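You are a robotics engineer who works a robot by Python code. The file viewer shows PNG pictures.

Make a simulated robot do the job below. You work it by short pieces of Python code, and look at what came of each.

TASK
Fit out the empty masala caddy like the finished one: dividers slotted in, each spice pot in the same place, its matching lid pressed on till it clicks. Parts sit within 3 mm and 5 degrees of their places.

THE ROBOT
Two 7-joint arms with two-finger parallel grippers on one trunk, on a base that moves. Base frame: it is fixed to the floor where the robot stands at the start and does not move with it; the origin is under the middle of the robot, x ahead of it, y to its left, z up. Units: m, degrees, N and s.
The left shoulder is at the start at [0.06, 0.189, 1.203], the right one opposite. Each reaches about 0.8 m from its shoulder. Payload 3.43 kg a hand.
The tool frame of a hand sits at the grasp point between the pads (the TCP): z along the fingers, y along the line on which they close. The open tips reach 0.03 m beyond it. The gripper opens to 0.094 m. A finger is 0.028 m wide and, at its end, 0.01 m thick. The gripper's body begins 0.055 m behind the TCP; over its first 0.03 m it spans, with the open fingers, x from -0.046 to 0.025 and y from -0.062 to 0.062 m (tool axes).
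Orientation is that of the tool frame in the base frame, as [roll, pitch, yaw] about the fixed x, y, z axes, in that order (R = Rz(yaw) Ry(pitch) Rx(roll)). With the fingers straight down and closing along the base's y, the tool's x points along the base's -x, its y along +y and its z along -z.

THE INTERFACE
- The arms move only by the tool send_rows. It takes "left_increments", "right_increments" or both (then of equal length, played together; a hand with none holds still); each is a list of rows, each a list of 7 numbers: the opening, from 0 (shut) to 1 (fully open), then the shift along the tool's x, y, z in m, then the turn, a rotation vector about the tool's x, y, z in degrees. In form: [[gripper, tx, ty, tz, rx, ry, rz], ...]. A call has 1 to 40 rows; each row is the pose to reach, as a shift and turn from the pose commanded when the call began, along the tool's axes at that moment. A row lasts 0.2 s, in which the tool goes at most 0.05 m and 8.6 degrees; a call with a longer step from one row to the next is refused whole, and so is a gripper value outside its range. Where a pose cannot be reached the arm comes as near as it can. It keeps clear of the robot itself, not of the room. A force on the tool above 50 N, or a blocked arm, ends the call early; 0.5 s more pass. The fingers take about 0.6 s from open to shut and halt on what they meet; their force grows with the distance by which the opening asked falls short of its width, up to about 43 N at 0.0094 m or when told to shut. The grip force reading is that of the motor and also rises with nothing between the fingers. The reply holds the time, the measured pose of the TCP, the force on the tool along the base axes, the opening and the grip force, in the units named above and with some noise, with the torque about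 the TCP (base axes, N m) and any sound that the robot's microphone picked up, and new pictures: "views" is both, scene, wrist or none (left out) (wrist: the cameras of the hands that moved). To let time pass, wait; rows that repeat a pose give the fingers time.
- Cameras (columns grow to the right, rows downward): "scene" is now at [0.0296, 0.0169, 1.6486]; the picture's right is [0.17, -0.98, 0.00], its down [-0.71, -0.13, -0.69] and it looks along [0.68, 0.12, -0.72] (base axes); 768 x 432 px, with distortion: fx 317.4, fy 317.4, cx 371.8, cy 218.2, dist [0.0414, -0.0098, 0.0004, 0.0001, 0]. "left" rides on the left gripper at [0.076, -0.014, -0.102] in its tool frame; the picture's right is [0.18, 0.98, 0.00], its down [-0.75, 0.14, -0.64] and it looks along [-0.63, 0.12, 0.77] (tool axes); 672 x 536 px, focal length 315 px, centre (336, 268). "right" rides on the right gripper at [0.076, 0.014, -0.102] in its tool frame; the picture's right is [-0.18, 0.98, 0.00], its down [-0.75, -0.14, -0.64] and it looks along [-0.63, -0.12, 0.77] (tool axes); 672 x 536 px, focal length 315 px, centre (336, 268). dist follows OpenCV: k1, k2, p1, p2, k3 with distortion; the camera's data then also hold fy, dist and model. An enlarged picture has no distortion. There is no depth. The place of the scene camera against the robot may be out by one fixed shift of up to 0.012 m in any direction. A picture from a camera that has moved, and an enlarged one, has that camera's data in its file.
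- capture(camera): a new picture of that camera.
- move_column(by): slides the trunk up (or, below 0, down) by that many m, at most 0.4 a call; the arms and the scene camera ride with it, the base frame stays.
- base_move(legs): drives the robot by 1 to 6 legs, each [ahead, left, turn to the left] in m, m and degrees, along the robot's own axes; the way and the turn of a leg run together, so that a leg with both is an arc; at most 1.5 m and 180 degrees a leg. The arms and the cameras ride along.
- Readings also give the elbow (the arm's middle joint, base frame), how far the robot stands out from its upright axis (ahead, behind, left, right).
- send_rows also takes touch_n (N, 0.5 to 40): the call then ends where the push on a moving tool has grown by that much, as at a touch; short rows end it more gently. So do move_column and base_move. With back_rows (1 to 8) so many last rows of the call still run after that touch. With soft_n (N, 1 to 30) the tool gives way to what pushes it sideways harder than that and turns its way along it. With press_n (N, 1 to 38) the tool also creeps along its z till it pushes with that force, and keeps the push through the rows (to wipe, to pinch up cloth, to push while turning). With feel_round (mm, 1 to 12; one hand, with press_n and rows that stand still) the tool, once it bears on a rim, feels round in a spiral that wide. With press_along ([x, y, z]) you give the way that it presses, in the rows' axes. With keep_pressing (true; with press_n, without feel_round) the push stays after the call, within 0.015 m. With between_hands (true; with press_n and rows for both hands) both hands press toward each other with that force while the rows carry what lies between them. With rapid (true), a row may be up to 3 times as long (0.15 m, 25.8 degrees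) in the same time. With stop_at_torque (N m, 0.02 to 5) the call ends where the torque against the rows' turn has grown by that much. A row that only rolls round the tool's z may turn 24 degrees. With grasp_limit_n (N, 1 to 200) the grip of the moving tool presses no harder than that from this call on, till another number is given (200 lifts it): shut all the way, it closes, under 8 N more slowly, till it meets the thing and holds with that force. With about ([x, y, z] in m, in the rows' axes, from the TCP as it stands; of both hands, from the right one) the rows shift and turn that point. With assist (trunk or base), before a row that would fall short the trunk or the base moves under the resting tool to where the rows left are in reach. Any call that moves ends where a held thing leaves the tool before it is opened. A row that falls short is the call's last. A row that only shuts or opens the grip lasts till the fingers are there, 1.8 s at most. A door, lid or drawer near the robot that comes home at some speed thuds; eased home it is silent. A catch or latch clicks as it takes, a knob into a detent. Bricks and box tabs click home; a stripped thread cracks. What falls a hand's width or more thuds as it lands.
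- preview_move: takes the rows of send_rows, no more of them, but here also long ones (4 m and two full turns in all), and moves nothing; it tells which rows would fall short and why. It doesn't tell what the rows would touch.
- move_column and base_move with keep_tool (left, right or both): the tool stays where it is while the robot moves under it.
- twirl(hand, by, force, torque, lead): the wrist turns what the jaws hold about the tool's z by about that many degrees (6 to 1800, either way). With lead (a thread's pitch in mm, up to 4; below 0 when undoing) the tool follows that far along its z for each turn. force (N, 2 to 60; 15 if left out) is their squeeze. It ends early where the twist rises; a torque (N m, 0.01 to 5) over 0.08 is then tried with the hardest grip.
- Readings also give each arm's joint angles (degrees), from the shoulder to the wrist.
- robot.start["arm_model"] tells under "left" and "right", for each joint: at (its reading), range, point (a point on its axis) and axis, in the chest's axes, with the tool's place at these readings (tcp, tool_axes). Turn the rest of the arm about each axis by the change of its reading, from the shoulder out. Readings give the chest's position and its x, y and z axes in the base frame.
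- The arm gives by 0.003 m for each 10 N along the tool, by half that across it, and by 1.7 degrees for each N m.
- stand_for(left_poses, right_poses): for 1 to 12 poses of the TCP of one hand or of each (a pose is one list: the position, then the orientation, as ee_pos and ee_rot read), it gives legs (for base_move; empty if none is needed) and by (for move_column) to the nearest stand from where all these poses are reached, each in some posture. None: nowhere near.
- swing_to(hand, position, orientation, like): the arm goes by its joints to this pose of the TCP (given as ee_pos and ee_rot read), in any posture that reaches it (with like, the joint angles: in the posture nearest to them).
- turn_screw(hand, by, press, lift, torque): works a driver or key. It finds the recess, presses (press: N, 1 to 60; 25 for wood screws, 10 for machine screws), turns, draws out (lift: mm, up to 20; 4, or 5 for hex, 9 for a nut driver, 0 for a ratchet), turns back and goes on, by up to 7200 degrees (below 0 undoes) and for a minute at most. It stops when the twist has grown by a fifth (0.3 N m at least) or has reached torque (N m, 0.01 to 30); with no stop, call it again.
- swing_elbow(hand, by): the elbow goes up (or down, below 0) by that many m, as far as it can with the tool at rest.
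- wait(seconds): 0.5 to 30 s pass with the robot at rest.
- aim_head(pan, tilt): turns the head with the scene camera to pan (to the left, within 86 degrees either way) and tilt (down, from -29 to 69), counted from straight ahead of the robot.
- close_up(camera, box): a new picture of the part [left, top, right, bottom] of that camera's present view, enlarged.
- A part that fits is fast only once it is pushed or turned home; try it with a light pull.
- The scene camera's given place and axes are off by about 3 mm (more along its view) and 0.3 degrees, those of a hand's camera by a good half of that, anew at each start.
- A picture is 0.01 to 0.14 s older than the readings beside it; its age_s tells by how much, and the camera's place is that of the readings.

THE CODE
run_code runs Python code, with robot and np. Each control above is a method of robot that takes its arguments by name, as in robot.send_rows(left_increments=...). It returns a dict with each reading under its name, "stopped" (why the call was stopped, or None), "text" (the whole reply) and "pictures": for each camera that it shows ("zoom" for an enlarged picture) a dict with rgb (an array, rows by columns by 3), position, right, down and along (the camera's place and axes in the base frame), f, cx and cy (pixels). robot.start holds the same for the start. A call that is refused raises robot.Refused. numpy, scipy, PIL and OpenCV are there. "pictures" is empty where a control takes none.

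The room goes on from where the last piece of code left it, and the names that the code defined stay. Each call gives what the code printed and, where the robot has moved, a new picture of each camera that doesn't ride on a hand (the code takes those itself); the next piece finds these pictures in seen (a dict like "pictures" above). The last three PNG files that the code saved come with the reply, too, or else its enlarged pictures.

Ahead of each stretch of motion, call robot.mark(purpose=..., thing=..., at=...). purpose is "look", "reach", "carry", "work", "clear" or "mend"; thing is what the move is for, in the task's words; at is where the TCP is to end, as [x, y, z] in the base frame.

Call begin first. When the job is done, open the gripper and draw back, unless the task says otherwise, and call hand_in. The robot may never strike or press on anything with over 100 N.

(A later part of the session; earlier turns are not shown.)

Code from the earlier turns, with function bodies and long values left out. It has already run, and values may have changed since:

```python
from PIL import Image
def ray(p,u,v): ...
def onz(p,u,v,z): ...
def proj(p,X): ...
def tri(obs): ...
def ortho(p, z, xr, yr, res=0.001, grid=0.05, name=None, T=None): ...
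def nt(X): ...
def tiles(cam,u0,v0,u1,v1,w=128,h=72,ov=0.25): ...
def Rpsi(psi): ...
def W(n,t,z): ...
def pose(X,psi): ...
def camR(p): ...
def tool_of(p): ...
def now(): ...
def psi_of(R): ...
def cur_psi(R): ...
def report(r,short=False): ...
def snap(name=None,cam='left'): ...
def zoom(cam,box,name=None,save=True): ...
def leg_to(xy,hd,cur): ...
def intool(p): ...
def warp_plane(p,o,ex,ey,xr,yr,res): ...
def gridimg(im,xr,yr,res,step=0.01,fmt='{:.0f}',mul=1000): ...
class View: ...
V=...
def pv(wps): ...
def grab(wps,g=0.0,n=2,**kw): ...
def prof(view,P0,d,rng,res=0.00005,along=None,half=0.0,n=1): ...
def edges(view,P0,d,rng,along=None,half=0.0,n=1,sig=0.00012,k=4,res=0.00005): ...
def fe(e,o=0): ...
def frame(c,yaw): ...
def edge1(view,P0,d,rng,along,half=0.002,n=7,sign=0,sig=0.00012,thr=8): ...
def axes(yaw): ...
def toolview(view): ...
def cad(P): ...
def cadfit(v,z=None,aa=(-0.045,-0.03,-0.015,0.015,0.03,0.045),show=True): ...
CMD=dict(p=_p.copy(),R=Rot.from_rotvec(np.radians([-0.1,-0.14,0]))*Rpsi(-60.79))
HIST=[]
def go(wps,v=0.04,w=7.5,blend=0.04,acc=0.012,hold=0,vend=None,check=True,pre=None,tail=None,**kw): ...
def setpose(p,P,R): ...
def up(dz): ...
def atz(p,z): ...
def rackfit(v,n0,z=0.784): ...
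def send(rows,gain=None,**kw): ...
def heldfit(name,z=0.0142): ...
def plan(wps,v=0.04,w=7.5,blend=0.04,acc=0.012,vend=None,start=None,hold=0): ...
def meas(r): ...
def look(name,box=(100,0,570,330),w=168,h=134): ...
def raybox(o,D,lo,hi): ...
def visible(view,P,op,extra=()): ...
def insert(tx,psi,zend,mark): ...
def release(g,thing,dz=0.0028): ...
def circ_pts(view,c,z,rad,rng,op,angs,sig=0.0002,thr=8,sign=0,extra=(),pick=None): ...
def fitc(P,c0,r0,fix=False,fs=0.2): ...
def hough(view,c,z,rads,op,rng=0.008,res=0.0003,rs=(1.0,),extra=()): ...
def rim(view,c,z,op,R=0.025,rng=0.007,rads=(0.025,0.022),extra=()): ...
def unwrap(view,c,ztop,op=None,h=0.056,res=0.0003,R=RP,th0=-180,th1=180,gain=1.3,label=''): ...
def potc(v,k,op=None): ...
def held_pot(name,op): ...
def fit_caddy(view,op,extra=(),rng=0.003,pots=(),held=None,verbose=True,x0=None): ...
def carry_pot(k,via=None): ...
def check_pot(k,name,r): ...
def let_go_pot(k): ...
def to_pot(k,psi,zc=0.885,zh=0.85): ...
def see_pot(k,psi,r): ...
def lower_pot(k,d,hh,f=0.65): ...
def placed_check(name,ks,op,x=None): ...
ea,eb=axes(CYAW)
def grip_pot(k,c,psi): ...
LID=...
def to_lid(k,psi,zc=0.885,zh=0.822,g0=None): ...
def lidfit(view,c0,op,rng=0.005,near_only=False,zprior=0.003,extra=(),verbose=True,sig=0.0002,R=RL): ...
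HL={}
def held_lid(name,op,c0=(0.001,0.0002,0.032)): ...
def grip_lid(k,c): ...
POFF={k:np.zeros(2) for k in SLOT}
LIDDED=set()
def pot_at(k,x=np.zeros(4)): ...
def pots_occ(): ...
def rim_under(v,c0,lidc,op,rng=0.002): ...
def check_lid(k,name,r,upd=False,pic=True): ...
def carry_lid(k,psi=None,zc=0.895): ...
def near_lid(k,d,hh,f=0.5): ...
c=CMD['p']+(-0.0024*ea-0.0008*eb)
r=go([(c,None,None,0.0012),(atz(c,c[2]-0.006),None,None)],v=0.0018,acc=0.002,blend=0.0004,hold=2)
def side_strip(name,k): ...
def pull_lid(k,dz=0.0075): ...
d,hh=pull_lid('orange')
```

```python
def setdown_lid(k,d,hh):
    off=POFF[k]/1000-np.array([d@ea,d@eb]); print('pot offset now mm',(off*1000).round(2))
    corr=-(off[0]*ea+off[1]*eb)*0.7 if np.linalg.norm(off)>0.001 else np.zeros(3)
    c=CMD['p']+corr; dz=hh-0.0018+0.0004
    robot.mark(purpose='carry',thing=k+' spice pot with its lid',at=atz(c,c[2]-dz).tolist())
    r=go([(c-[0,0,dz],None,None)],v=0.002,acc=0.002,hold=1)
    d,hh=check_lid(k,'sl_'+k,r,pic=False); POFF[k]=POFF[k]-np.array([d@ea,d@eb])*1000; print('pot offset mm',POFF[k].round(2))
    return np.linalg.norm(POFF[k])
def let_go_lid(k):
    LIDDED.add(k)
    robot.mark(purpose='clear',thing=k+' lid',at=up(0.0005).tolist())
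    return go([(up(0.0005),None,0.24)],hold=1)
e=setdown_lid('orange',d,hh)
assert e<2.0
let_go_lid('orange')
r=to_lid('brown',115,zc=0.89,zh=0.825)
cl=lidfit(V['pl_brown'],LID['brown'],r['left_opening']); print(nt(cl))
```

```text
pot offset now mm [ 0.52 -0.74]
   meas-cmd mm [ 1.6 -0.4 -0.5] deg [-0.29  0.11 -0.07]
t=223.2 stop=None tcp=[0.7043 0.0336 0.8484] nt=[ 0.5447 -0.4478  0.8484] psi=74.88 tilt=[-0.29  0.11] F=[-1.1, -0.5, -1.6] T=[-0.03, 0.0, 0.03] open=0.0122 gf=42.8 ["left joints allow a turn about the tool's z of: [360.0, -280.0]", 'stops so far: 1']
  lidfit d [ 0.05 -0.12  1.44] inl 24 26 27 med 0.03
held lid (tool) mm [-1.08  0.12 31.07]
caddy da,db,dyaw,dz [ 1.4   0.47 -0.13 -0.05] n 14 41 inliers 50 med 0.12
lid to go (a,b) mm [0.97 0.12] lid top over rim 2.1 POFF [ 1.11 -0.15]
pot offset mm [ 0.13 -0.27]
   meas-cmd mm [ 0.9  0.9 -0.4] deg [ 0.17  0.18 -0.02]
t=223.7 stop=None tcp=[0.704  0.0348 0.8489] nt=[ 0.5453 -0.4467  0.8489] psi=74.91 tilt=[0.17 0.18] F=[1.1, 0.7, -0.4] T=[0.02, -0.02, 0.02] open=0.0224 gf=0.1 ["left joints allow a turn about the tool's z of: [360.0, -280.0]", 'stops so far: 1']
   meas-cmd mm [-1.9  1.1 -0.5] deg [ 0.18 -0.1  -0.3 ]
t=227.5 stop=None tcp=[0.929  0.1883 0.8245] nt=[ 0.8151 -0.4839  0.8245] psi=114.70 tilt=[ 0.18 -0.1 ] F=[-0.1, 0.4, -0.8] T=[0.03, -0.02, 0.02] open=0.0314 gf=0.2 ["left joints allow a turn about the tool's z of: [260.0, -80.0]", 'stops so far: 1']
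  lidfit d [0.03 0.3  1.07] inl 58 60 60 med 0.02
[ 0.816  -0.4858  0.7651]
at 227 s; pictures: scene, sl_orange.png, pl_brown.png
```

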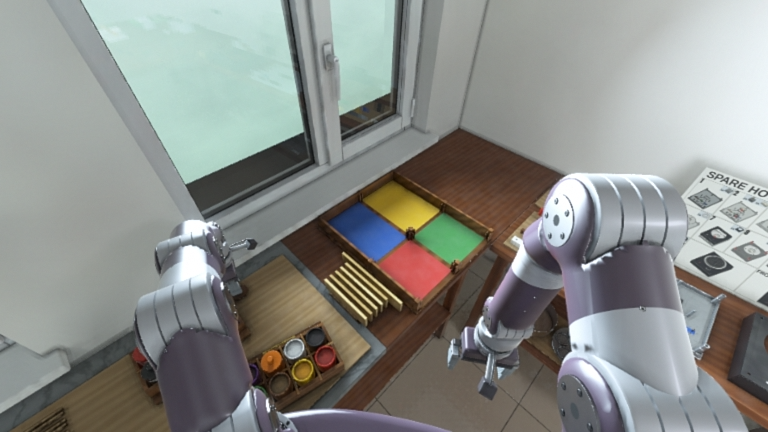

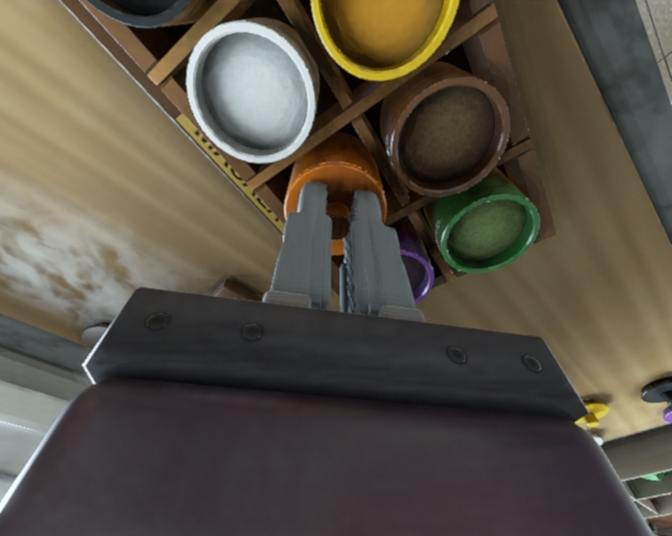

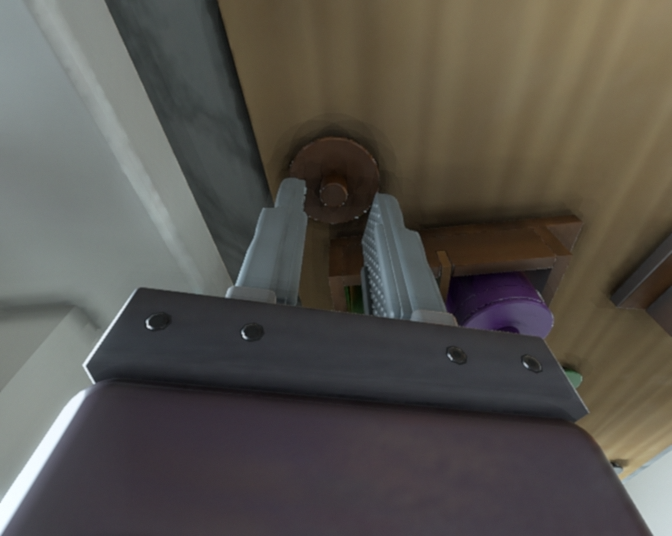

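```python
r=grip_lid('brown',cl)
assert 0.011<r['left_opening']<0.0145
d,hh=carry_lid('brown')
d,hh=near_lid('brown',d,hh,f=0.6)
```

```text
meas-cmd mm [ 2.5 -0.2  1.5] deg [0.06 0.02 0.2 ]
t=229.5 stop=None tcp=[0.9325 0.1882 0.7986] nt=[ 0.8176 -0.4863  0.7986] psi=115.02 tilt=[0.06 0.02] F=[-0.7, 0.3, 0.2] T=[-0.02, 0.0, -0.02] open=0.0125 gf=43.2 ["left joints allow a turn about the tool's z of: [260.0, -80.0]", 'stops so far: 1']
  lidfit d [ 0.99 -0.1  -0.39] inl 30 30 30 med 0.01
held lid (tool) mm [ 0.01  0.1  32.39]
   meas-cmd mm [ 1.  -1.3  1. ] deg [0.13 0.06 0.16]
t=233.1 stop=None tcp=[0.6539 0.0054 0.8732] nt=[ 0.4884 -0.4349  0.8732] psi=115.06 tilt=[0.13 0.06] F=[-0.1, -0.1, -0.3] T=[0.0, -0.02, 0.01] open=0.0125 gf=43.0 ["left joints allow a turn about the tool's z of: [360.0, -230.0]", 'stops so far: 1']
  lidfit d [ 0.48  0.3  -1.39] inl 26 29 29 med 0.04
held lid (tool) mm [-0.47  0.4  33.78]
caddy da,db,dyaw,dz [ 0.76 -0.28  0.09  0.73] n 10 34 inliers 41 med 0.08
rim seen vs expected (a,b) mm [-0.21 -0.89] (np.int64(34), 35)
lid to go (a,b) mm [-1.   -1.45] lid top over rim 26.3 POFF [ 0.09 -0.09]
   meas-cmd mm [ 1.3 -1.6 -0.4] deg [ 0.21 -0.08  0.12]
t=234.1 stop=None tcp=[0.6542 0.0039 0.8576] nt=[ 0.4876 -0.4362  0.8576] psi=115.11 tilt=[ 0.21 -0.08] F=[-0.2, 1.2, -0.2] T=[0.0, 0.02, 0.03] open=0.0125 gf=43.3 ["left joints allow a turn about the tool's z of: [360.0, -230.0]", 'stops so far: 1']
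  lidfit d [ 0.11  0.04 -0.29] inl 19 29 29 med 0.03
held lid (tool) mm [-0.1   0.14 32.68]
caddy da,db,dyaw,dz [1.39 0.74 0.17 0.84] n 7 31 inliers 35 med 0.07
lid to go (a,b) mm [-1.78 -0.08] lid top over rim 10.5 POFF [ 0.09 -0.09]
at 234 s; pictures: scene, cl_brown.png, dl_brown.png, under.png
```

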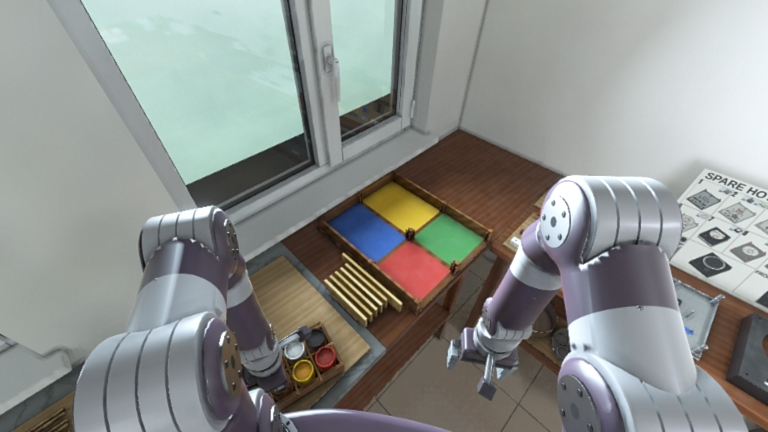

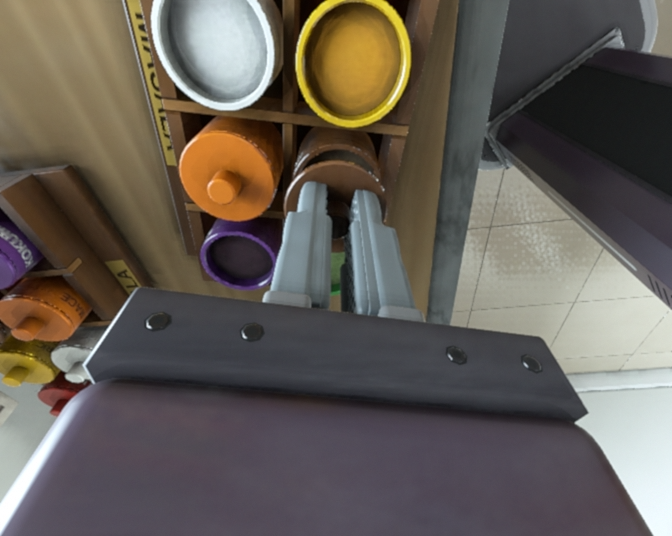

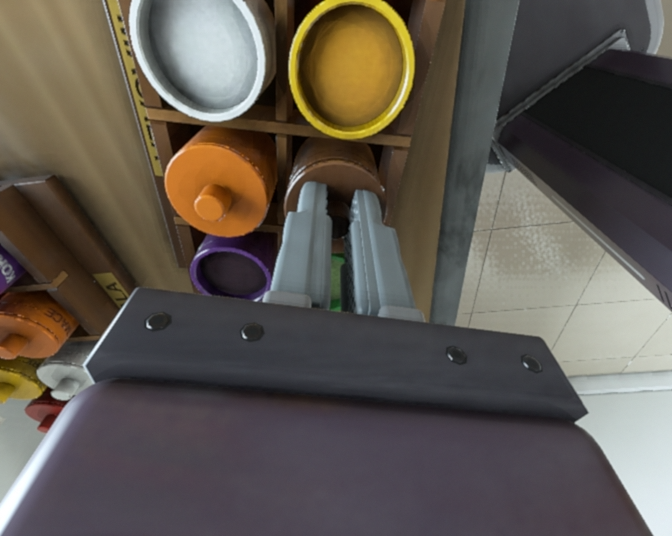

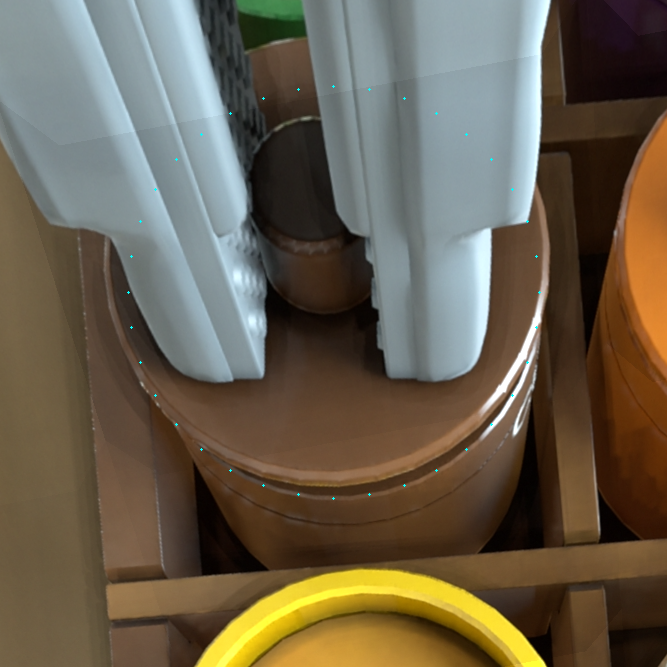

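```python
def seat_lid(k,d,hh,f=0.85):
    c=CMD['p']+d*f; dz=hh-0.0035
    robot.mark(purpose='carry',thing=k+' lid',at=atz(c,c[2]-dz).tolist())
    r=go([(c-[0,0,0.0005],None,None),(atz(c,c[2]-dz),None,None)],v=0.002,acc=0.002,blend=0.0008,hold=1,touch_n=3)
    return check_lid(k,'el_'+k,r)
d,hh=seat_lid('brown',d,hh)
```

```text
meas-cmd mm [-0.9 -0.8  0.1] deg [-0.42  0.13  0.22]
t=235.7 stop=None tcp=[0.6516 0.0055 0.8508] nt=[ 0.4867 -0.4332  0.8508] psi=115.25 tilt=[-0.42  0.12] F=[-0.4, 0.7, -0.6] T=[-0.02, 0.01, -0.02] open=0.0125 gf=43.3 ["left joints allow a turn about the tool's z of: [360.0, -230.0]", 'stops so far: 1']
  lidfit d [ 0.08  0.01 -0.19] inl 22 29 29 med 0.04
held lid (tool) mm [-0.07  0.11 32.58]
caddy da,db,dyaw,dz [ 1.15 -0.83  0.22  0.42] n 7 30 inliers 34 med 0.09
lid to go (a,b) mm [0.43 0.1 ] lid top over rim 4.2 POFF [ 0.09 -0.09]
at 236 s; pictures: scene, el_brown.png, under.png
```

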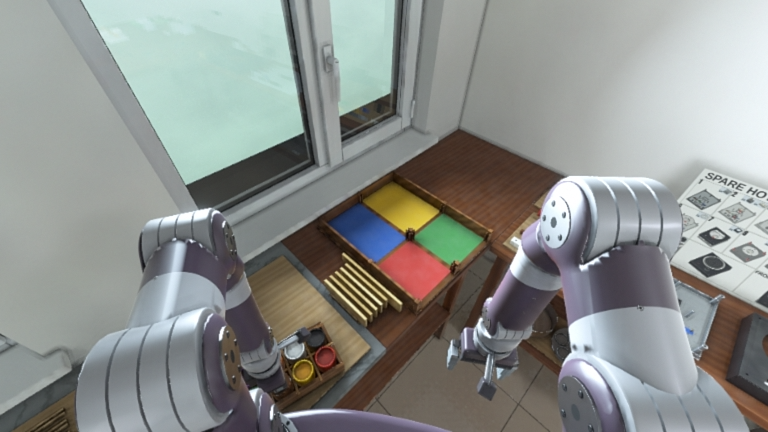

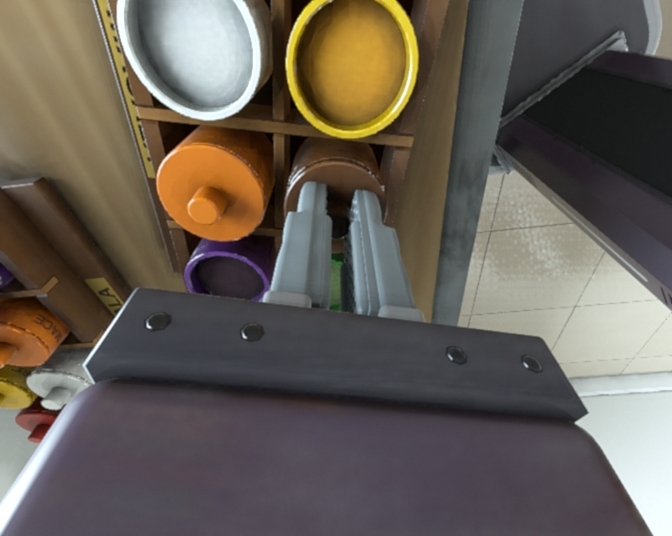

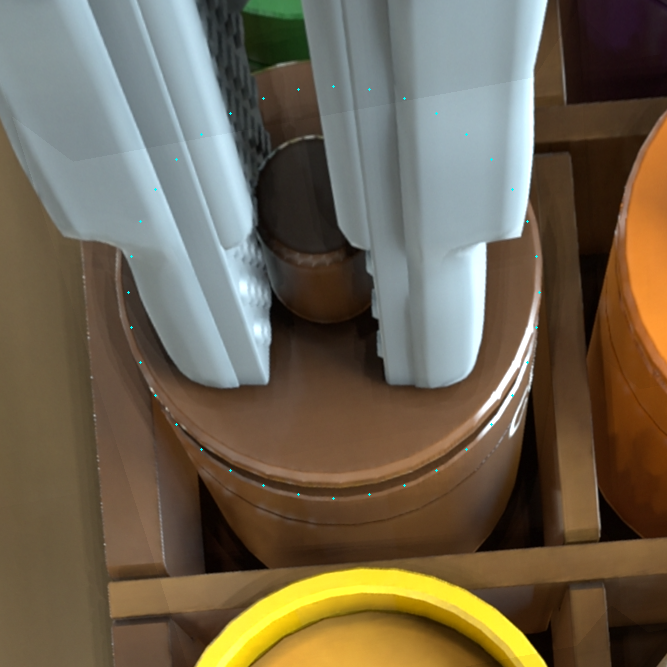

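```python
def press_lid(k,d,hh,depth=0.0052):
    off=POFF[k]/1000-np.array([d@ea,d@eb])
    corr=-(off[0]*ea+off[1]*eb)*0.7 if np.linalg.norm(off)>0.0015 else np.zeros(3)
    c=CMD['p']+corr; dz=hh-0.0018+depth
    robot.mark(purpose='work',thing=k+' lid',at=atz(c,c[2]-hh+0.0018).tolist())
    wp=[(atz(c,c[2]-dz),None,None)]
    if corr.any(): wp=[(c,None,None,0.0012)]+wp
    r=go(wp,v=0.002,acc=0.002,blend=0.0004,hold=2)
    d,hh=check_lid(k,'fl_'+k,r,pic=False)
    return r,d,hh
r,d,hh=press_lid('brown',d,hh)
print('heard',r.get('heard'))
if r.get('heard'): d,hh=pull_lid('brown',0.008)
```

```text
meas-cmd mm [-1.   0.3  5.7] deg [-0.24  0.06 -0.08]
t=237.1 stop=None tcp=[0.6513 0.0064 0.8489] nt=[ 0.4871 -0.4323  0.8489] psi=115.01 tilt=[-0.24  0.06] F=[0.6, -2.1, 15.8] T=[-0.04, -0.09, -0.04] open=0.0125 gf=43.1 ["left joints allow a turn about the tool's z of: [360.0, -230.0]", 'heard: snap', 'stops so far: 1']
  lidfit d [ 1.54  0.49 -2.31] inl 23 29 29 med 0.06
held lid (tool) mm [-1.53  0.6  34.7 ]
caddy da,db,dyaw,dz [-0.09 -0.39  0.11  0.84] n 11 30 inliers 36 med 0.1
lid to go (a,b) mm [0.16 0.34] lid top over rim 1.9 POFF [ 0.09 -0.09]
heard snap
   meas-cmd mm [0.3 1.  0. ] deg [-0.18  0.1   0.01]
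t=238.4 stop=None tcp=[0.6525 0.0071 0.8512] nt=[ 0.4885 -0.4327  0.8512] psi=115.10 tilt=[-0.18  0.1 ] F=[0.3, 0.1, -0.8] T=[-0.03, 0.01, 0.03] open=0.0125 gf=42.3 ["left joints allow a turn about the tool's z of: [360.0, -230.0]", 'stops so far: 1']
  lidfit d [ 1.58  0.51 -2.37] inl 23 29 29 med 0.07
held lid (tool) mm [-1.57  0.61 34.76]
caddy da,db,dyaw,dz [-0.27  0.01  0.17  0.38] n 10 31 inliers 38 med 0.08
lid to go (a,b) mm [-0.02 -0.67] lid top over rim 4.6 POFF [ 0.09 -0.09]
mean force [0.18, -0.11, -1.05]
at 238 s; pictures: scene, fl_brown.png, ul_brown.png, side.png
```

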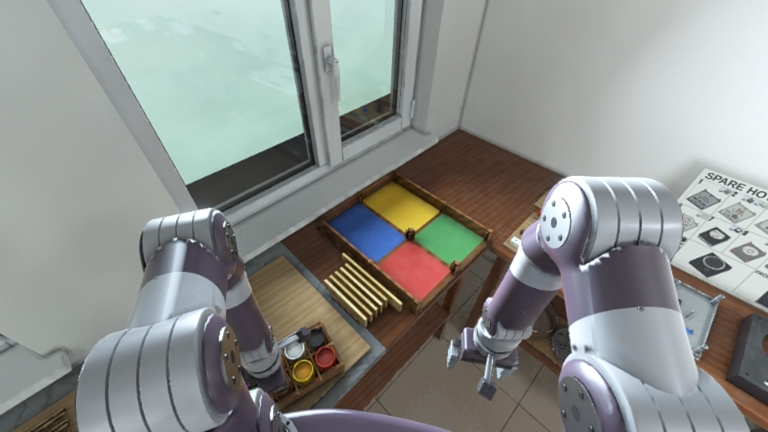

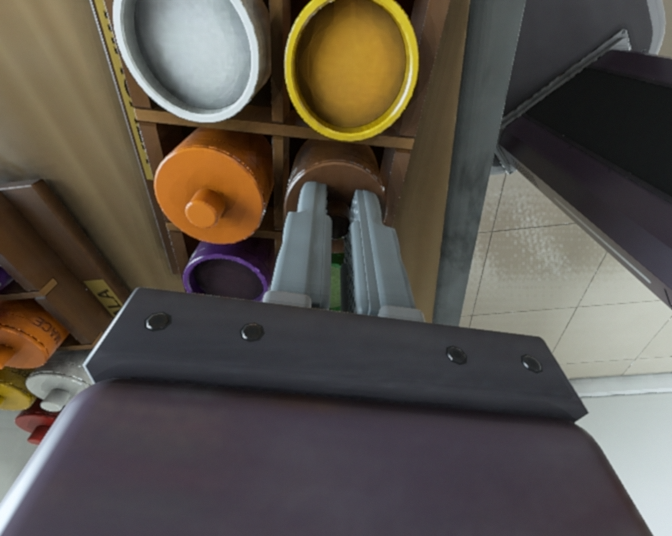

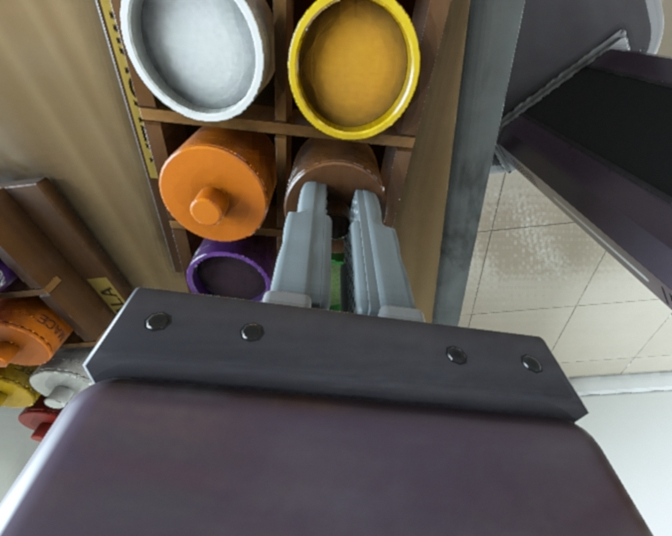

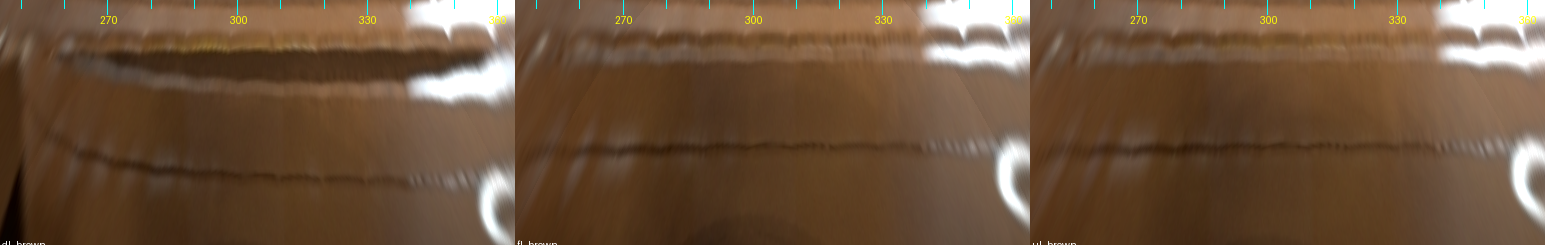

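```python
def finish_lid(k,d,hh):
    e=setdown_lid(k,d,hh); assert e<1.9
    let_go_lid(k)
def fetch_lid(k,psi,psi2=None,f=0.6):
    r=to_lid(k,psi,zc=0.885,zh=0.825)
    cl=lidfit(V['pl_'+k],LID[k],r['left_opening']); print('lid at',nt(cl)); assert np.linalg.norm(cl-LID[k])<0.006
    r=grip_lid(k,cl)
    assert 0.011<r['left_opening']<0.0145
    d,hh=carry_lid(k,psi2)
    return near_lid(k,d,hh,f=f)
finish_lid('brown',d,hh)
d,hh=fetch_lid('green',115)
```

```text
pot offset now mm [0.11 0.58]
   meas-cmd mm [ 0.4 -0.   1.2] deg [-0.01  0.11  0.05]
t=239.1 stop=None tcp=[0.6527 0.0063 0.8492] nt=[ 0.4881 -0.4334  0.8492] psi=115.14 tilt=[-0.01  0.11] F=[-0.8, 1.4, 0.7] T=[0.06, 0.02, 0.02] open=0.0125 gf=43.0 ["left joints allow a turn about the tool's z of: [360.0, -230.0]", 'stops so far: 1']
  lidfit d [ 1.53  0.49 -2.28] inl 23 29 29 med 0.06
held lid (tool) mm [-1.52  0.59 34.67]
caddy da,db,dyaw,dz [0.09 0.26 0.05 0.94] n 9 30 inliers 37 med 0.08
lid to go (a,b) mm [-0.38 -0.23] lid top over rim 2.0 POFF [ 0.09 -0.09]
pot offset mm [0.48 0.14]
   meas-cmd mm [ 1.7 -0.9 -0.9] deg [-0.11  0.15 -0.14]
t=240.6 stop=None tcp=[0.6542 0.0055 0.8479] nt=[ 0.4886 -0.435   0.8479] psi=114.96 tilt=[-0.11  0.15] F=[-0.6, -0.3, -0.4] T=[0.02, 0.0, 0.0] open=0.0221 gf=0.2 ["left joints allow a turn about the tool's z of: [360.0, -230.0]", 'stops so far: 1']
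   meas-cmd mm [ 0.2  0.1 -1.3] deg [-0.17  0.24  0.02]
t=243.6 stop=None tcp=[0.635  0.2376 0.8237] nt=[ 0.6303 -0.2501  0.8237] psi=115.02 tilt=[-0.17  0.24] F=[-0.7, 0.1, 0.1] T=[0.01, 0.01, 0.04] open=0.0304 gf=0.2 ["left joints allow a turn about the tool's z of: [360.0, -280.0]", 'stops so far: 1']
  lidfit d [ 1.06 -2.84  1.44] inl 53 57 57 med 0.02
lid at [ 0.6289 -0.2528  0.7654]
   meas-cmd mm [-1.1 -0.1 -0.2] deg [ 0.08 -0.15 -0.05]
t=245.6 stop=None tcp=[0.6343 0.2363 0.7973] nt=[ 0.6288 -0.2505  0.7973] psi=114.97 tilt=[ 0.08 -0.15] F=[0.1, 0.2, 0.4] T=[-0.01, -0.02, 0.03] open=0.0123 gf=42.9 ["left joints allow a turn about the tool's z of: [220.0, -280.0]", 'stops so far: 1']
  lidfit d [-2.45 -0.11 -0.35] inl 30 30 30 med 0.02
held lid (tool) mm [ 3.45  0.09 32.35]
   meas-cmd mm [-1.4 -0.2  0.6] deg [ 0.21 -0.19  0.13]
t=248.4 stop=None tcp=[0.6209 0.0608 0.8728] nt=[ 0.5011 -0.3716  0.8728] psi=115.13 tilt=[ 0.21 -0.19] F=[0.2, -0.5, 0.0] T=[-0.01, 0.0, 0.02] open=0.0123 gf=42.9 ["left joints allow a turn about the tool's z of: [360.0, -250.0]", 'stops so far: 1']
  lidfit d [ 0.08  0.1  -0.07] inl 28 39 39 med 0.07
held lid (tool) mm [ 3.37  0.19 32.42]
caddy da,db,dyaw,dz [-0.13  0.44  0.05  0.04] n 12 24 inliers 34 med 0.08
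rim seen vs expected (a,b) mm [ 0.91 -0.15] (np.int64(29), 38)
lid to go (a,b) mm [1.32 1.35] lid top over rim 26.6 POFF [1.31 0.55]
   meas-cmd mm [ 1.2 -0.3 -0.2] deg [ 0.26 -0.12 -0.11]
t=249.6 stop=None tcp=[0.6232 0.0603 0.857 ] nt=[ 0.5024 -0.3736  0.857 ] psi=114.97 tilt=[ 0.26 -0.12] F=[0.0, -0.8, 0.2] T=[-0.02, 0.02, 0.0] open=0.0123 gf=43.1 ["left joints allow a turn about the tool's z of: [360.0, -250.0]", 'stops so far: 1']
  lidfit d [0.01 0.09 0.11] inl 30 39 39 med 0.04
held lid (tool) mm [ 3.43  0.17 32.25]
caddy da,db,dyaw,dz [ 0.14 -0.66 -0.02  0.84] n 10 24 inliers 32 med 0.06
lid to go (a,b) mm [-0.06 -1.36] lid top over rim 10.0 POFF [1.31 0.55]
at 250 s; pictures: scene, cl_green.png, dl_green.png, under.png
```

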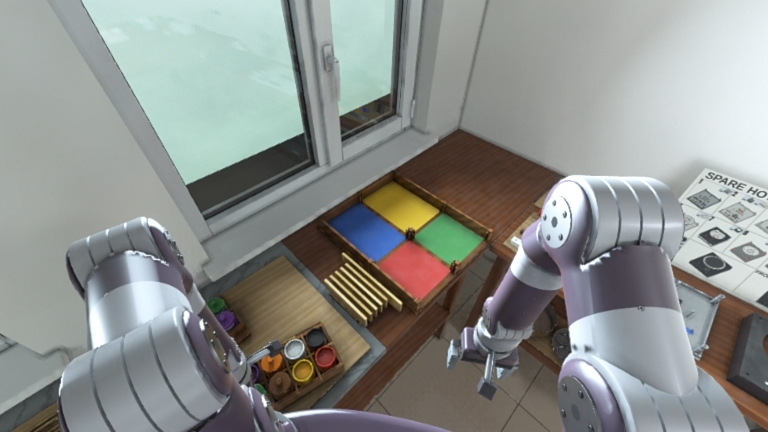

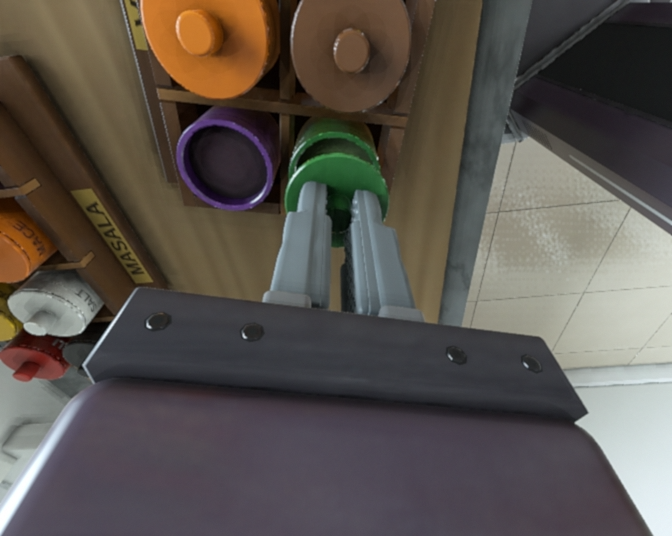

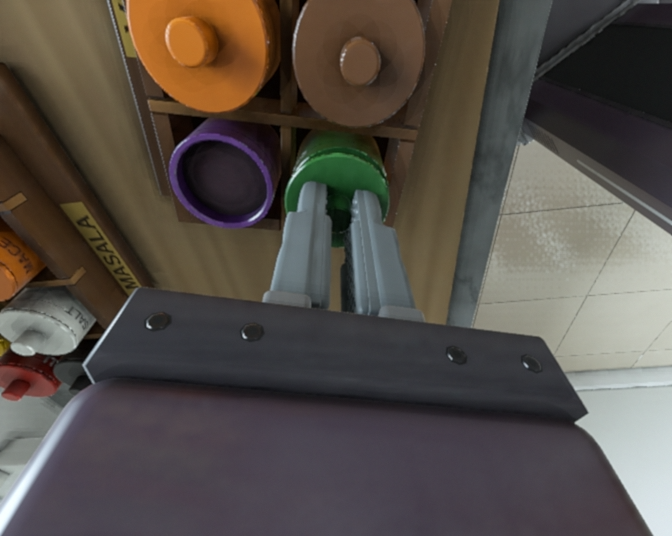

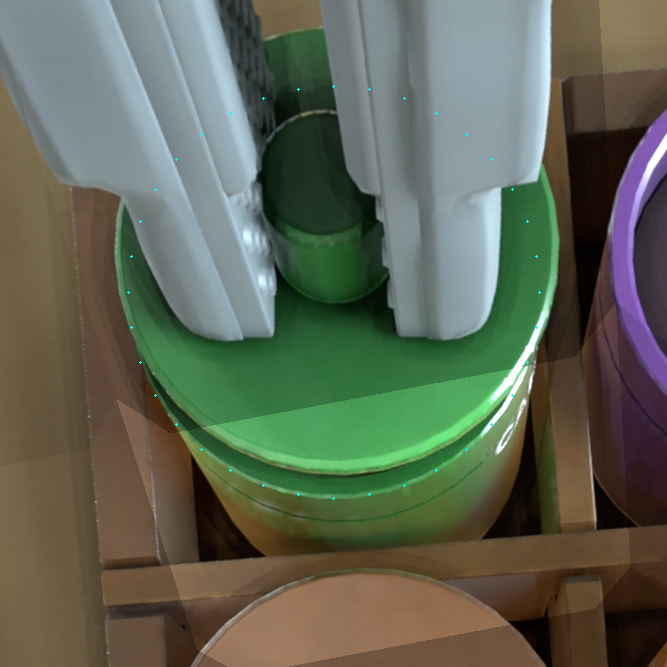

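```python
def fit_lid(k,d,hh):
    d,hh=seat_lid(k,d,hh); r=HIST[-1][4]
    assert not r['stopped'] and hh<0.0055 and np.linalg.norm(d)<0.0026,'look first'
    r,d,hh=press_lid(k,d,hh); print('HEARD',r.get('heard'))
    assert r.get('heard'),'no snap'
    return pull_lid(k,0.008)
d,hh=fit_lid('green',d,hh)
```

```text
meas-cmd mm [ 0.1  2.1 -1.5] deg [-0.28 -0.08  0.04]
t=250.8 stop=None tcp=[0.6214 0.062  0.8491] nt=[ 0.5023 -0.3711  0.8491] psi=115.08 tilt=[-0.28 -0.08] F=[0.2, -1.0, 0.3] T=[-0.01, -0.02, 0.01] open=0.0123 gf=42.9 ["left joints allow a turn about the tool's z of: [360.0, -90.0]", 'heard: snap', 'stops so far: 1']
  lidfit d [-0.48 -0.29  2.75] inl 26 39 39 med 0.17
held lid (tool) mm [ 3.93 -0.2  29.61]
caddy da,db,dyaw,dz [-1.85  0.54  0.07  0.08] n 12 22 inliers 32 med 0.09
lid to go (a,b) mm [0.15 0.55] lid top over rim 2.9 POFF [1.31 0.55]
   meas-cmd mm [ 0.4 -0.5  5.1] deg [ 0.18 -0.15 -0.1 ]
t=252.1 stop=None tcp=[0.6218 0.06   0.849 ] nt=[ 0.5012 -0.3728  0.849 ] psi=114.95 tilt=[ 0.18 -0.15] F=[-1.0, 1.5, 12.0] T=[0.05, 0.03, -0.01] open=0.0123 gf=42.5 ["left joints allow a turn about the tool's z of: [360.0, -250.0]", 'stops so far: 1']
  lidfit d [0.58 0.29 0.09] inl 27 39 39 med 0.06
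held lid (tool) mm [ 2.86  0.38 32.26]
caddy da,db,dyaw,dz [-0.22  0.12 -0.02  0.87] n 9 21 inliers 29 med 0.08
lid to go (a,b) mm [0.05 0.77] lid top over rim 2.0 POFF [1.31 0.55]
HEARD None
Traceback (most recent call last):
  File "code87", line 8, in <module>
    d,hh=fit_lid('green',d,hh)
         ~~~~~~~^^^^^^^^^^^^^^
  File "code87", line 6, in fit_lid
    assert r.get('heard'),'no snap'
           ~~~~~^^^^^^^^^
AssertionError: no snap
at 252 s; pictures: scene, el_green.png, under.png, fl_green.png
```

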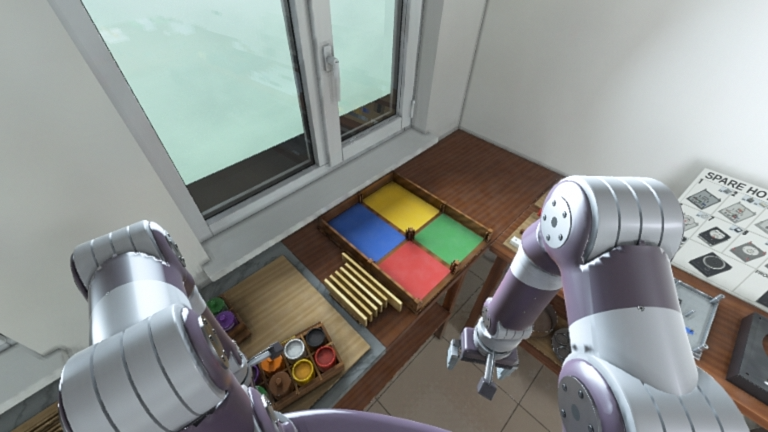

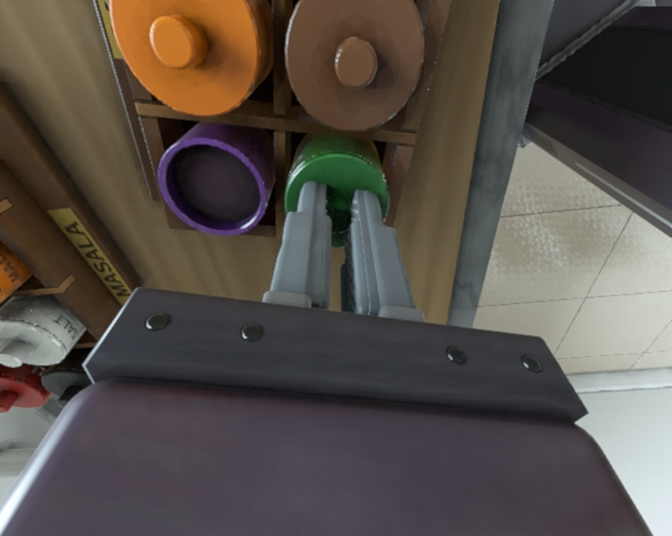

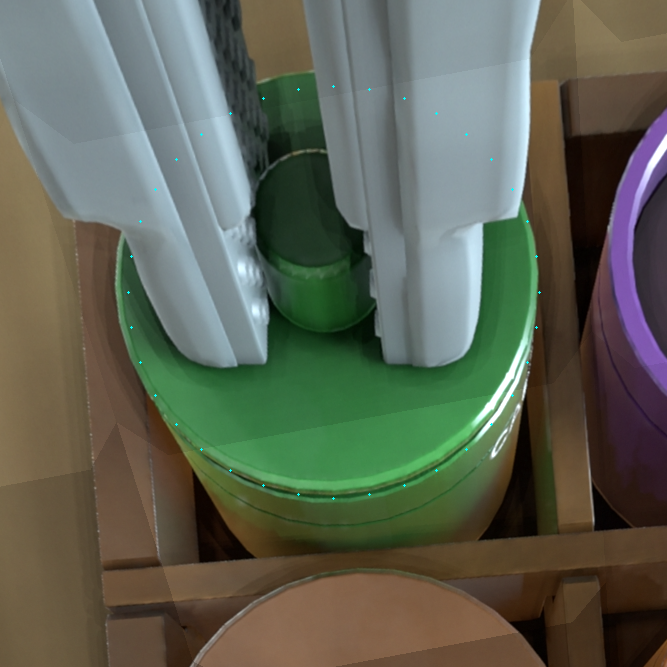

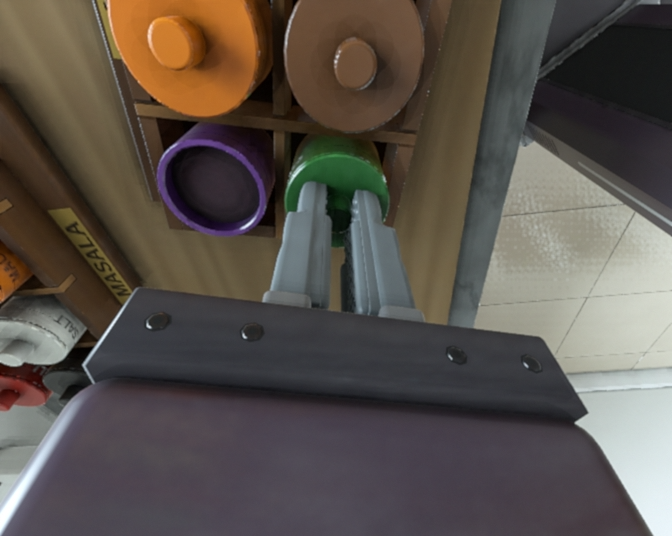

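```python
d,hh=pull_lid('green',0.0075)
```

```text
meas-cmd mm [ 0.9 -0.3 -0.5] deg [-0.06 -0.03 -0.05]
t=253.2 stop=None tcp=[0.6222 0.0602 0.8509] nt=[ 0.5017 -0.373   0.8509] psi=115.00 tilt=[-0.06 -0.03] F=[-0.2, 0.2, -1.1] T=[0.01, 0.01, -0.03] open=0.0123 gf=43.4 ["left joints allow a turn about the tool's z of: [360.0, -250.0]", 'stops so far: 1']
  lidfit d [0.59 0.29 0.09] inl 27 39 39 med 0.07
held lid (tool) mm [ 2.86  0.38 32.26]
caddy da,db,dyaw,dz [-0.03  0.82  0.   -0.74] n 8 22 inliers 28 med 0.08
lid to go (a,b) mm [0.14 1.09] lid top over rim 5.5 POFF [1.31 0.55]
mean force [0.08, 0.17, -0.81]
at 253 s; pictures: scene, ul_green.png, side.png
```

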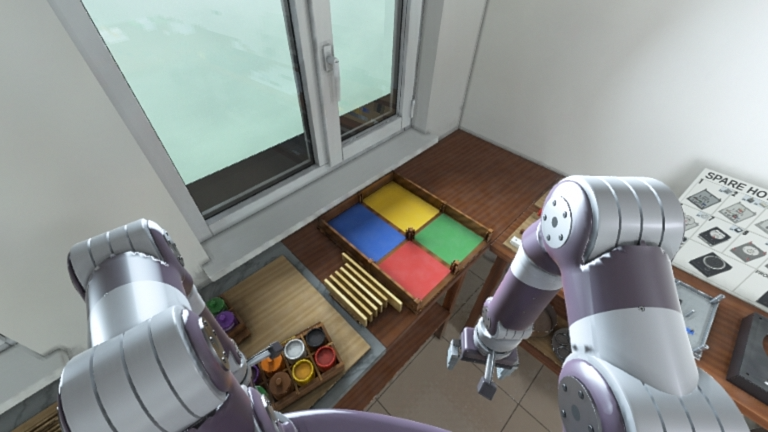

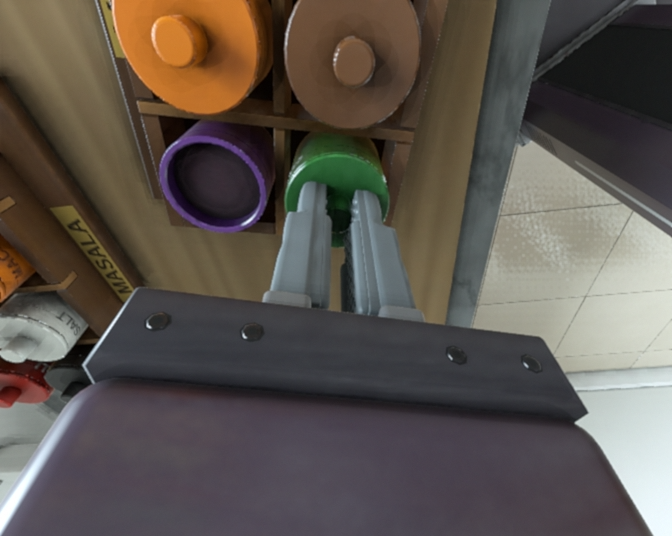

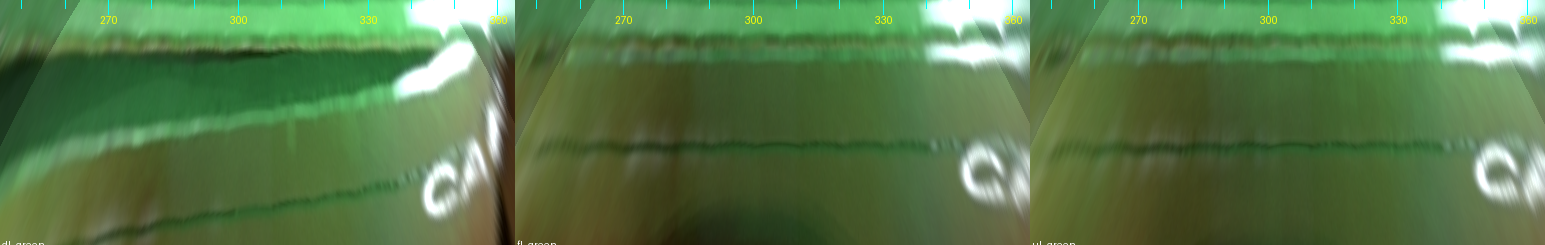

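```python
finish_lid('green',d,min(hh,0.0047))
d,hh=fetch_lid('red',115)
```

```text
pot offset now mm [ 1.17 -0.53]
   meas-cmd mm [-0.2 -0.6  1.5] deg [-0.16  0.01  0.05]
t=253.9 stop=None tcp=[0.6214 0.0607 0.8494] nt=[ 0.5014 -0.372   0.8494] psi=115.09 tilt=[-0.16  0.01] F=[-0.7, -0.5, -1.3] T=[0.02, 0.01, -0.03] open=0.0123 gf=43.6 ["left joints allow a turn about the tool's z of: [360.0, -250.0]", 'stops so far: 1']
  lidfit d [0.17 0.06 1.3 ] inl 29 39 39 med 0.04
held lid (tool) mm [ 3.27  0.14 31.05]
caddy da,db,dyaw,dz [ 0.22 -0.21 -0.01  0.48] n 9 21 inliers 30 med 0.07
lid to go (a,b) mm [1.18 0.64] lid top over rim 2.8 POFF [1.31 0.55]
pot offset mm [ 0.13 -0.08]
   meas-cmd mm [-0.4  0.8 -0.8] deg [-0.03  0.05 -0.08]
t=254.8 stop=None tcp=[0.6211 0.0619 0.8481] nt=[ 0.502  -0.371   0.8481] psi=114.97 tilt=[-0.03  0.05] F=[-0.3, 0.7, 1.1] T=[0.05, 0.01, 0.02] open=0.0224 gf=0.1 ["left joints allow a turn about the tool's z of: [360.0, -250.0]", 'stops so far: 1']
   meas-cmd mm [0.1 3.8 1.2] deg [ 0.1  -0.18 -0.07]
t=258.9 stop=None tcp=[0.4899 0.3225 0.8262] nt=[ 0.5796 -0.0897  0.8262] psi=114.93 tilt=[ 0.1  -0.18] F=[0.0, -0.2, 1.1] T=[0.0, 0.03, 0.02] open=0.0315 gf=0.1 ["left joints allow a turn about the tool's z of: [200.0, -140.0]", 'stops so far: 1']
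  lidfit d [1.79 0.77 0.97] inl 57 63 63 med 0.05
lid at [ 0.5788 -0.0931  0.765 ]
   meas-cmd mm [ 1.2 -1.8  1.7] deg [ 0.06 -0.15 -0.05]
t=260.8 stop=None tcp=[0.492  0.3194 0.7987] nt=[ 0.5791 -0.0934  0.7987] psi=114.91 tilt=[ 0.06 -0.15] F=[0.2, -1.5, 5.6] T=[-0.02, -0.01, 0.0] open=0.0119 gf=42.6 ["left joints allow a turn about the tool's z of: [200.0, -140.0]", 'stops so far: 1']
  lidfit d [ 0.44 -0.01 -0.68] inl 27 31 31 med 0.02
held lid (tool) mm [ 0.56  0.19 32.68]
   meas-cmd mm [ 2.9 -2.7  0.2] deg [ 0.08 -0.11  0.1 ]
t=265.7 stop=None tcp=[ 0.7144 -0.0987  0.8727] nt=[ 0.4633 -0.5527  0.8727] psi=115.06 tilt=[ 0.08 -0.11] F=[0.4, 0.7, -0.2] T=[0.02, -0.03, -0.01] open=0.0119 gf=43.2 ["left joints allow a turn about the tool's z of: [360.0, -210.0]", 'stops so far: 1']
  lidfit d [ 2.27 -0.19 -5.41] inl 23 31 31 med 0.12
held lid (tool) mm [-1.71 -0.   38.09]
caddy da,db,dyaw,dz [-0.46 -0.26  0.19  0.56] n 18 21 inliers 37 med 0.09
rim seen vs expected (a,b) mm [ 0.29 -0.33] (np.int64(26), 26)
lid to go (a,b) mm [-3.85 -1.58] lid top over rim 25.7 POFF [1.49 0.47]
   meas-cmd mm [ 0.1  0.6 -2.5] deg [ 0.02  0.03 -0.06]
t=266.8 stop=None tcp=[ 0.7126 -0.0966  0.8555] nt=[ 0.4634 -0.5499  0.8555] psi=114.96 tilt=[0.02 0.03] F=[-0.8, -0.3, 0.0] T=[-0.02, 0.02, 0.0] open=0.0119 gf=43.5 ["left joints allow a turn about the tool's z of: [360.0, -210.0]", 'stops so far: 1']
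  lidfit d [0. 0. 0.] inl 23 31 31 med 0.08
held lid (tool) mm [ 0.56  0.19 32.68]
caddy da,db,dyaw,dz [ 0.36  1.03  0.04 -0.56] n 20 20 inliers 37 med 0.1
lid to go (a,b) mm [-0.31  0.08] lid top over rim 9.6 POFF [1.49 0.47]
at 267 s; pictures: scene, cl_red.png, dl_red.png, under.png
```

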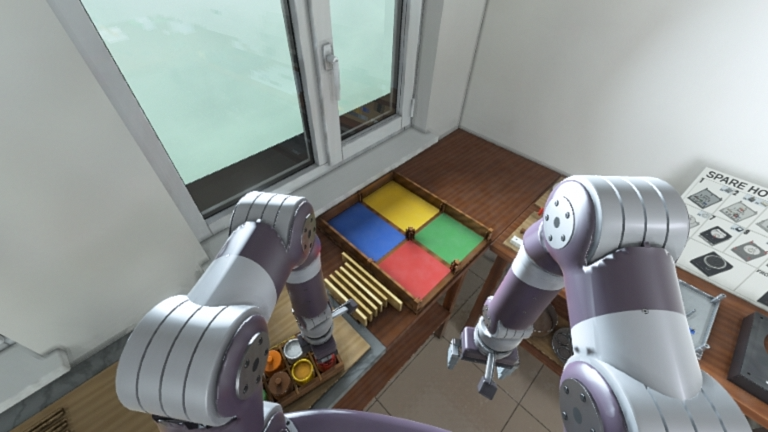

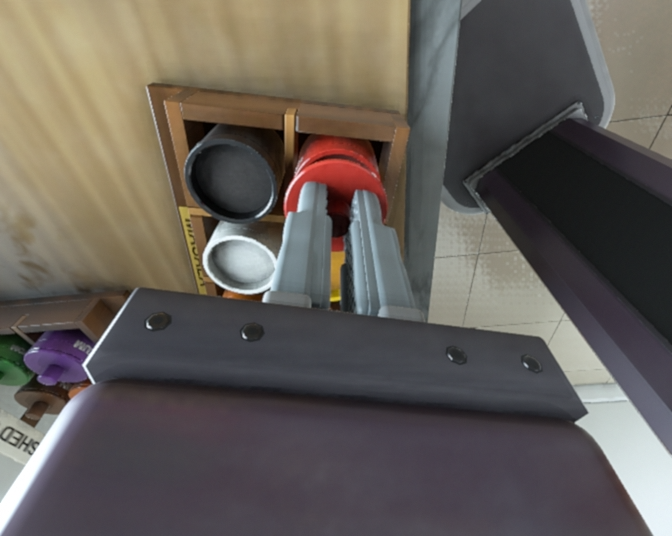

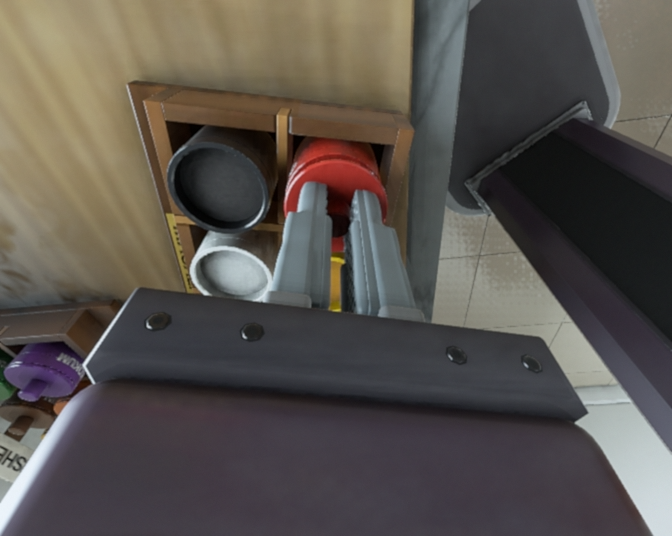

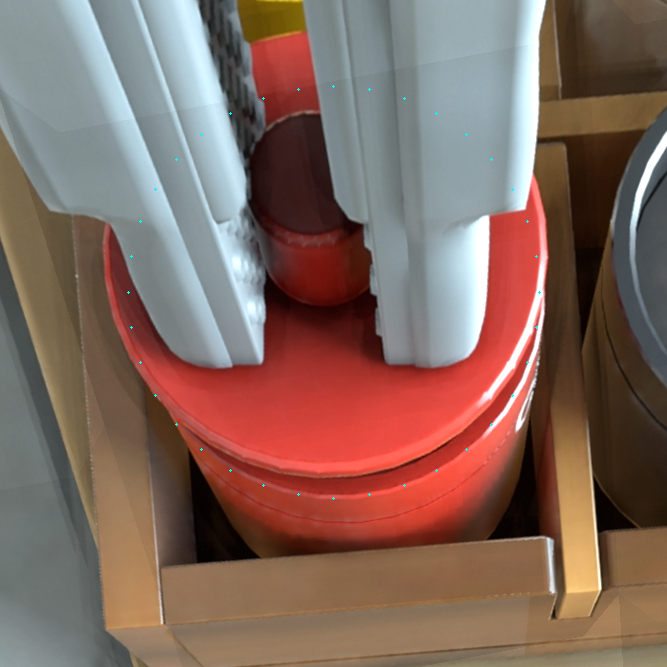

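```python
def fit_lid(k,d,hh):
    d,hh=seat_lid(k,d,hh); r=HIST[-1][4]; h0=r.get('heard')
    assert not r['stopped'] and hh<0.0058 and np.linalg.norm(d)<0.0026,'look first'
    r,d,hh=press_lid(k,d,hh,depth=0.0045); print('HEARD',h0,r.get('heard'))
    assert h0 or r.get('heard'),'no snap'
    return pull_lid(k,0.0075)
d,hh=fit_lid('red',d,hh)
```

```text
meas-cmd mm [-0.6 -2.   0.2] deg [ 0.04 -0.18  0.07]
t=268.3 stop=None tcp=[ 0.7118 -0.0987  0.8513] nt=[ 0.4614 -0.5509  0.8513] psi=115.08 tilt=[ 0.04 -0.18] F=[0.5, 0.3, 0.5] T=[0.04, 0.01, -0.02] open=0.0119 gf=43.4 ["left joints allow a turn about the tool's z of: [360.0, -210.0]", 'stops so far: 1']
  lidfit d [0. 0. 0.] inl 12 31 31 med 0.56
held lid (tool) mm [ 0.56  0.19 32.68]
caddy da,db,dyaw,dz [1.21 0.27 0.2  1.17] n 20 18 inliers 36 med 0.09
lid to go (a,b) mm [-0.91  1.18] lid top over rim 3.7 POFF [1.49 0.47]
   meas-cmd mm [ 0.4 -1.5  3.8] deg [-0.01  0.08 -0.06]
t=270.0 stop=None tcp=[ 0.7123 -0.0971  0.8487] nt=[ 0.4628 -0.5501  0.8487] psi=114.97 tilt=[-0.01  0.08] F=[-1.3, -2.6, 15.3] T=[-0.06, -0.02, -0.03] open=0.0119 gf=43.1 ["left joints allow a turn about the tool's z of: [360.0, -210.0]", 'heard: snap', 'stops so far: 1']
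  lidfit d [0.67 0.07 0.12] inl 22 31 31 med 0.04
held lid (tool) mm [-0.11  0.26 32.56]
caddy da,db,dyaw,dz [1.39 0.07 0.07 0.46] n 20 18 inliers 34 med 0.1
lid to go (a,b) mm [ 0.41 -0.25] lid top over rim 1.7 POFF [1.49 0.47]
HEARD None snap
   meas-cmd mm [-2.6  1.7 -2.1] deg [0.07 0.34 0.01]
t=271.0 stop=None tcp=[ 0.7093 -0.0938  0.8502] nt=[ 0.4628 -0.5456  0.8502] psi=115.03 tilt=[0.07 0.34] F=[0.7, -0.4, -1.2] T=[0.01, 0.01, 0.03] open=0.0119 gf=42.7 ["left joints allow a turn about the tool's z of: [360.0, -210.0]", 'stops so far: 1']
  lidfit d [ 2.22  0.63 -4.14] inl 26 31 31 med 0.08
held lid (tool) mm [-1.65  0.82 36.82]
caddy da,db,dyaw,dz [-1.25 -0.3   0.16 -0.11] n 19 18 inliers 35 med 0.08
rim seen vs expected (a,b) mm [ 0.67 -1.07] (np.int64(22), 25)
lid to go (a,b) mm [2.29 0.62] lid top over rim 3.9 POFF [1.49 0.47]
mean force [0.28, 0.18, -0.93]
at 271 s; pictures: scene, fl_red.png, ul_red.png, side.png
```

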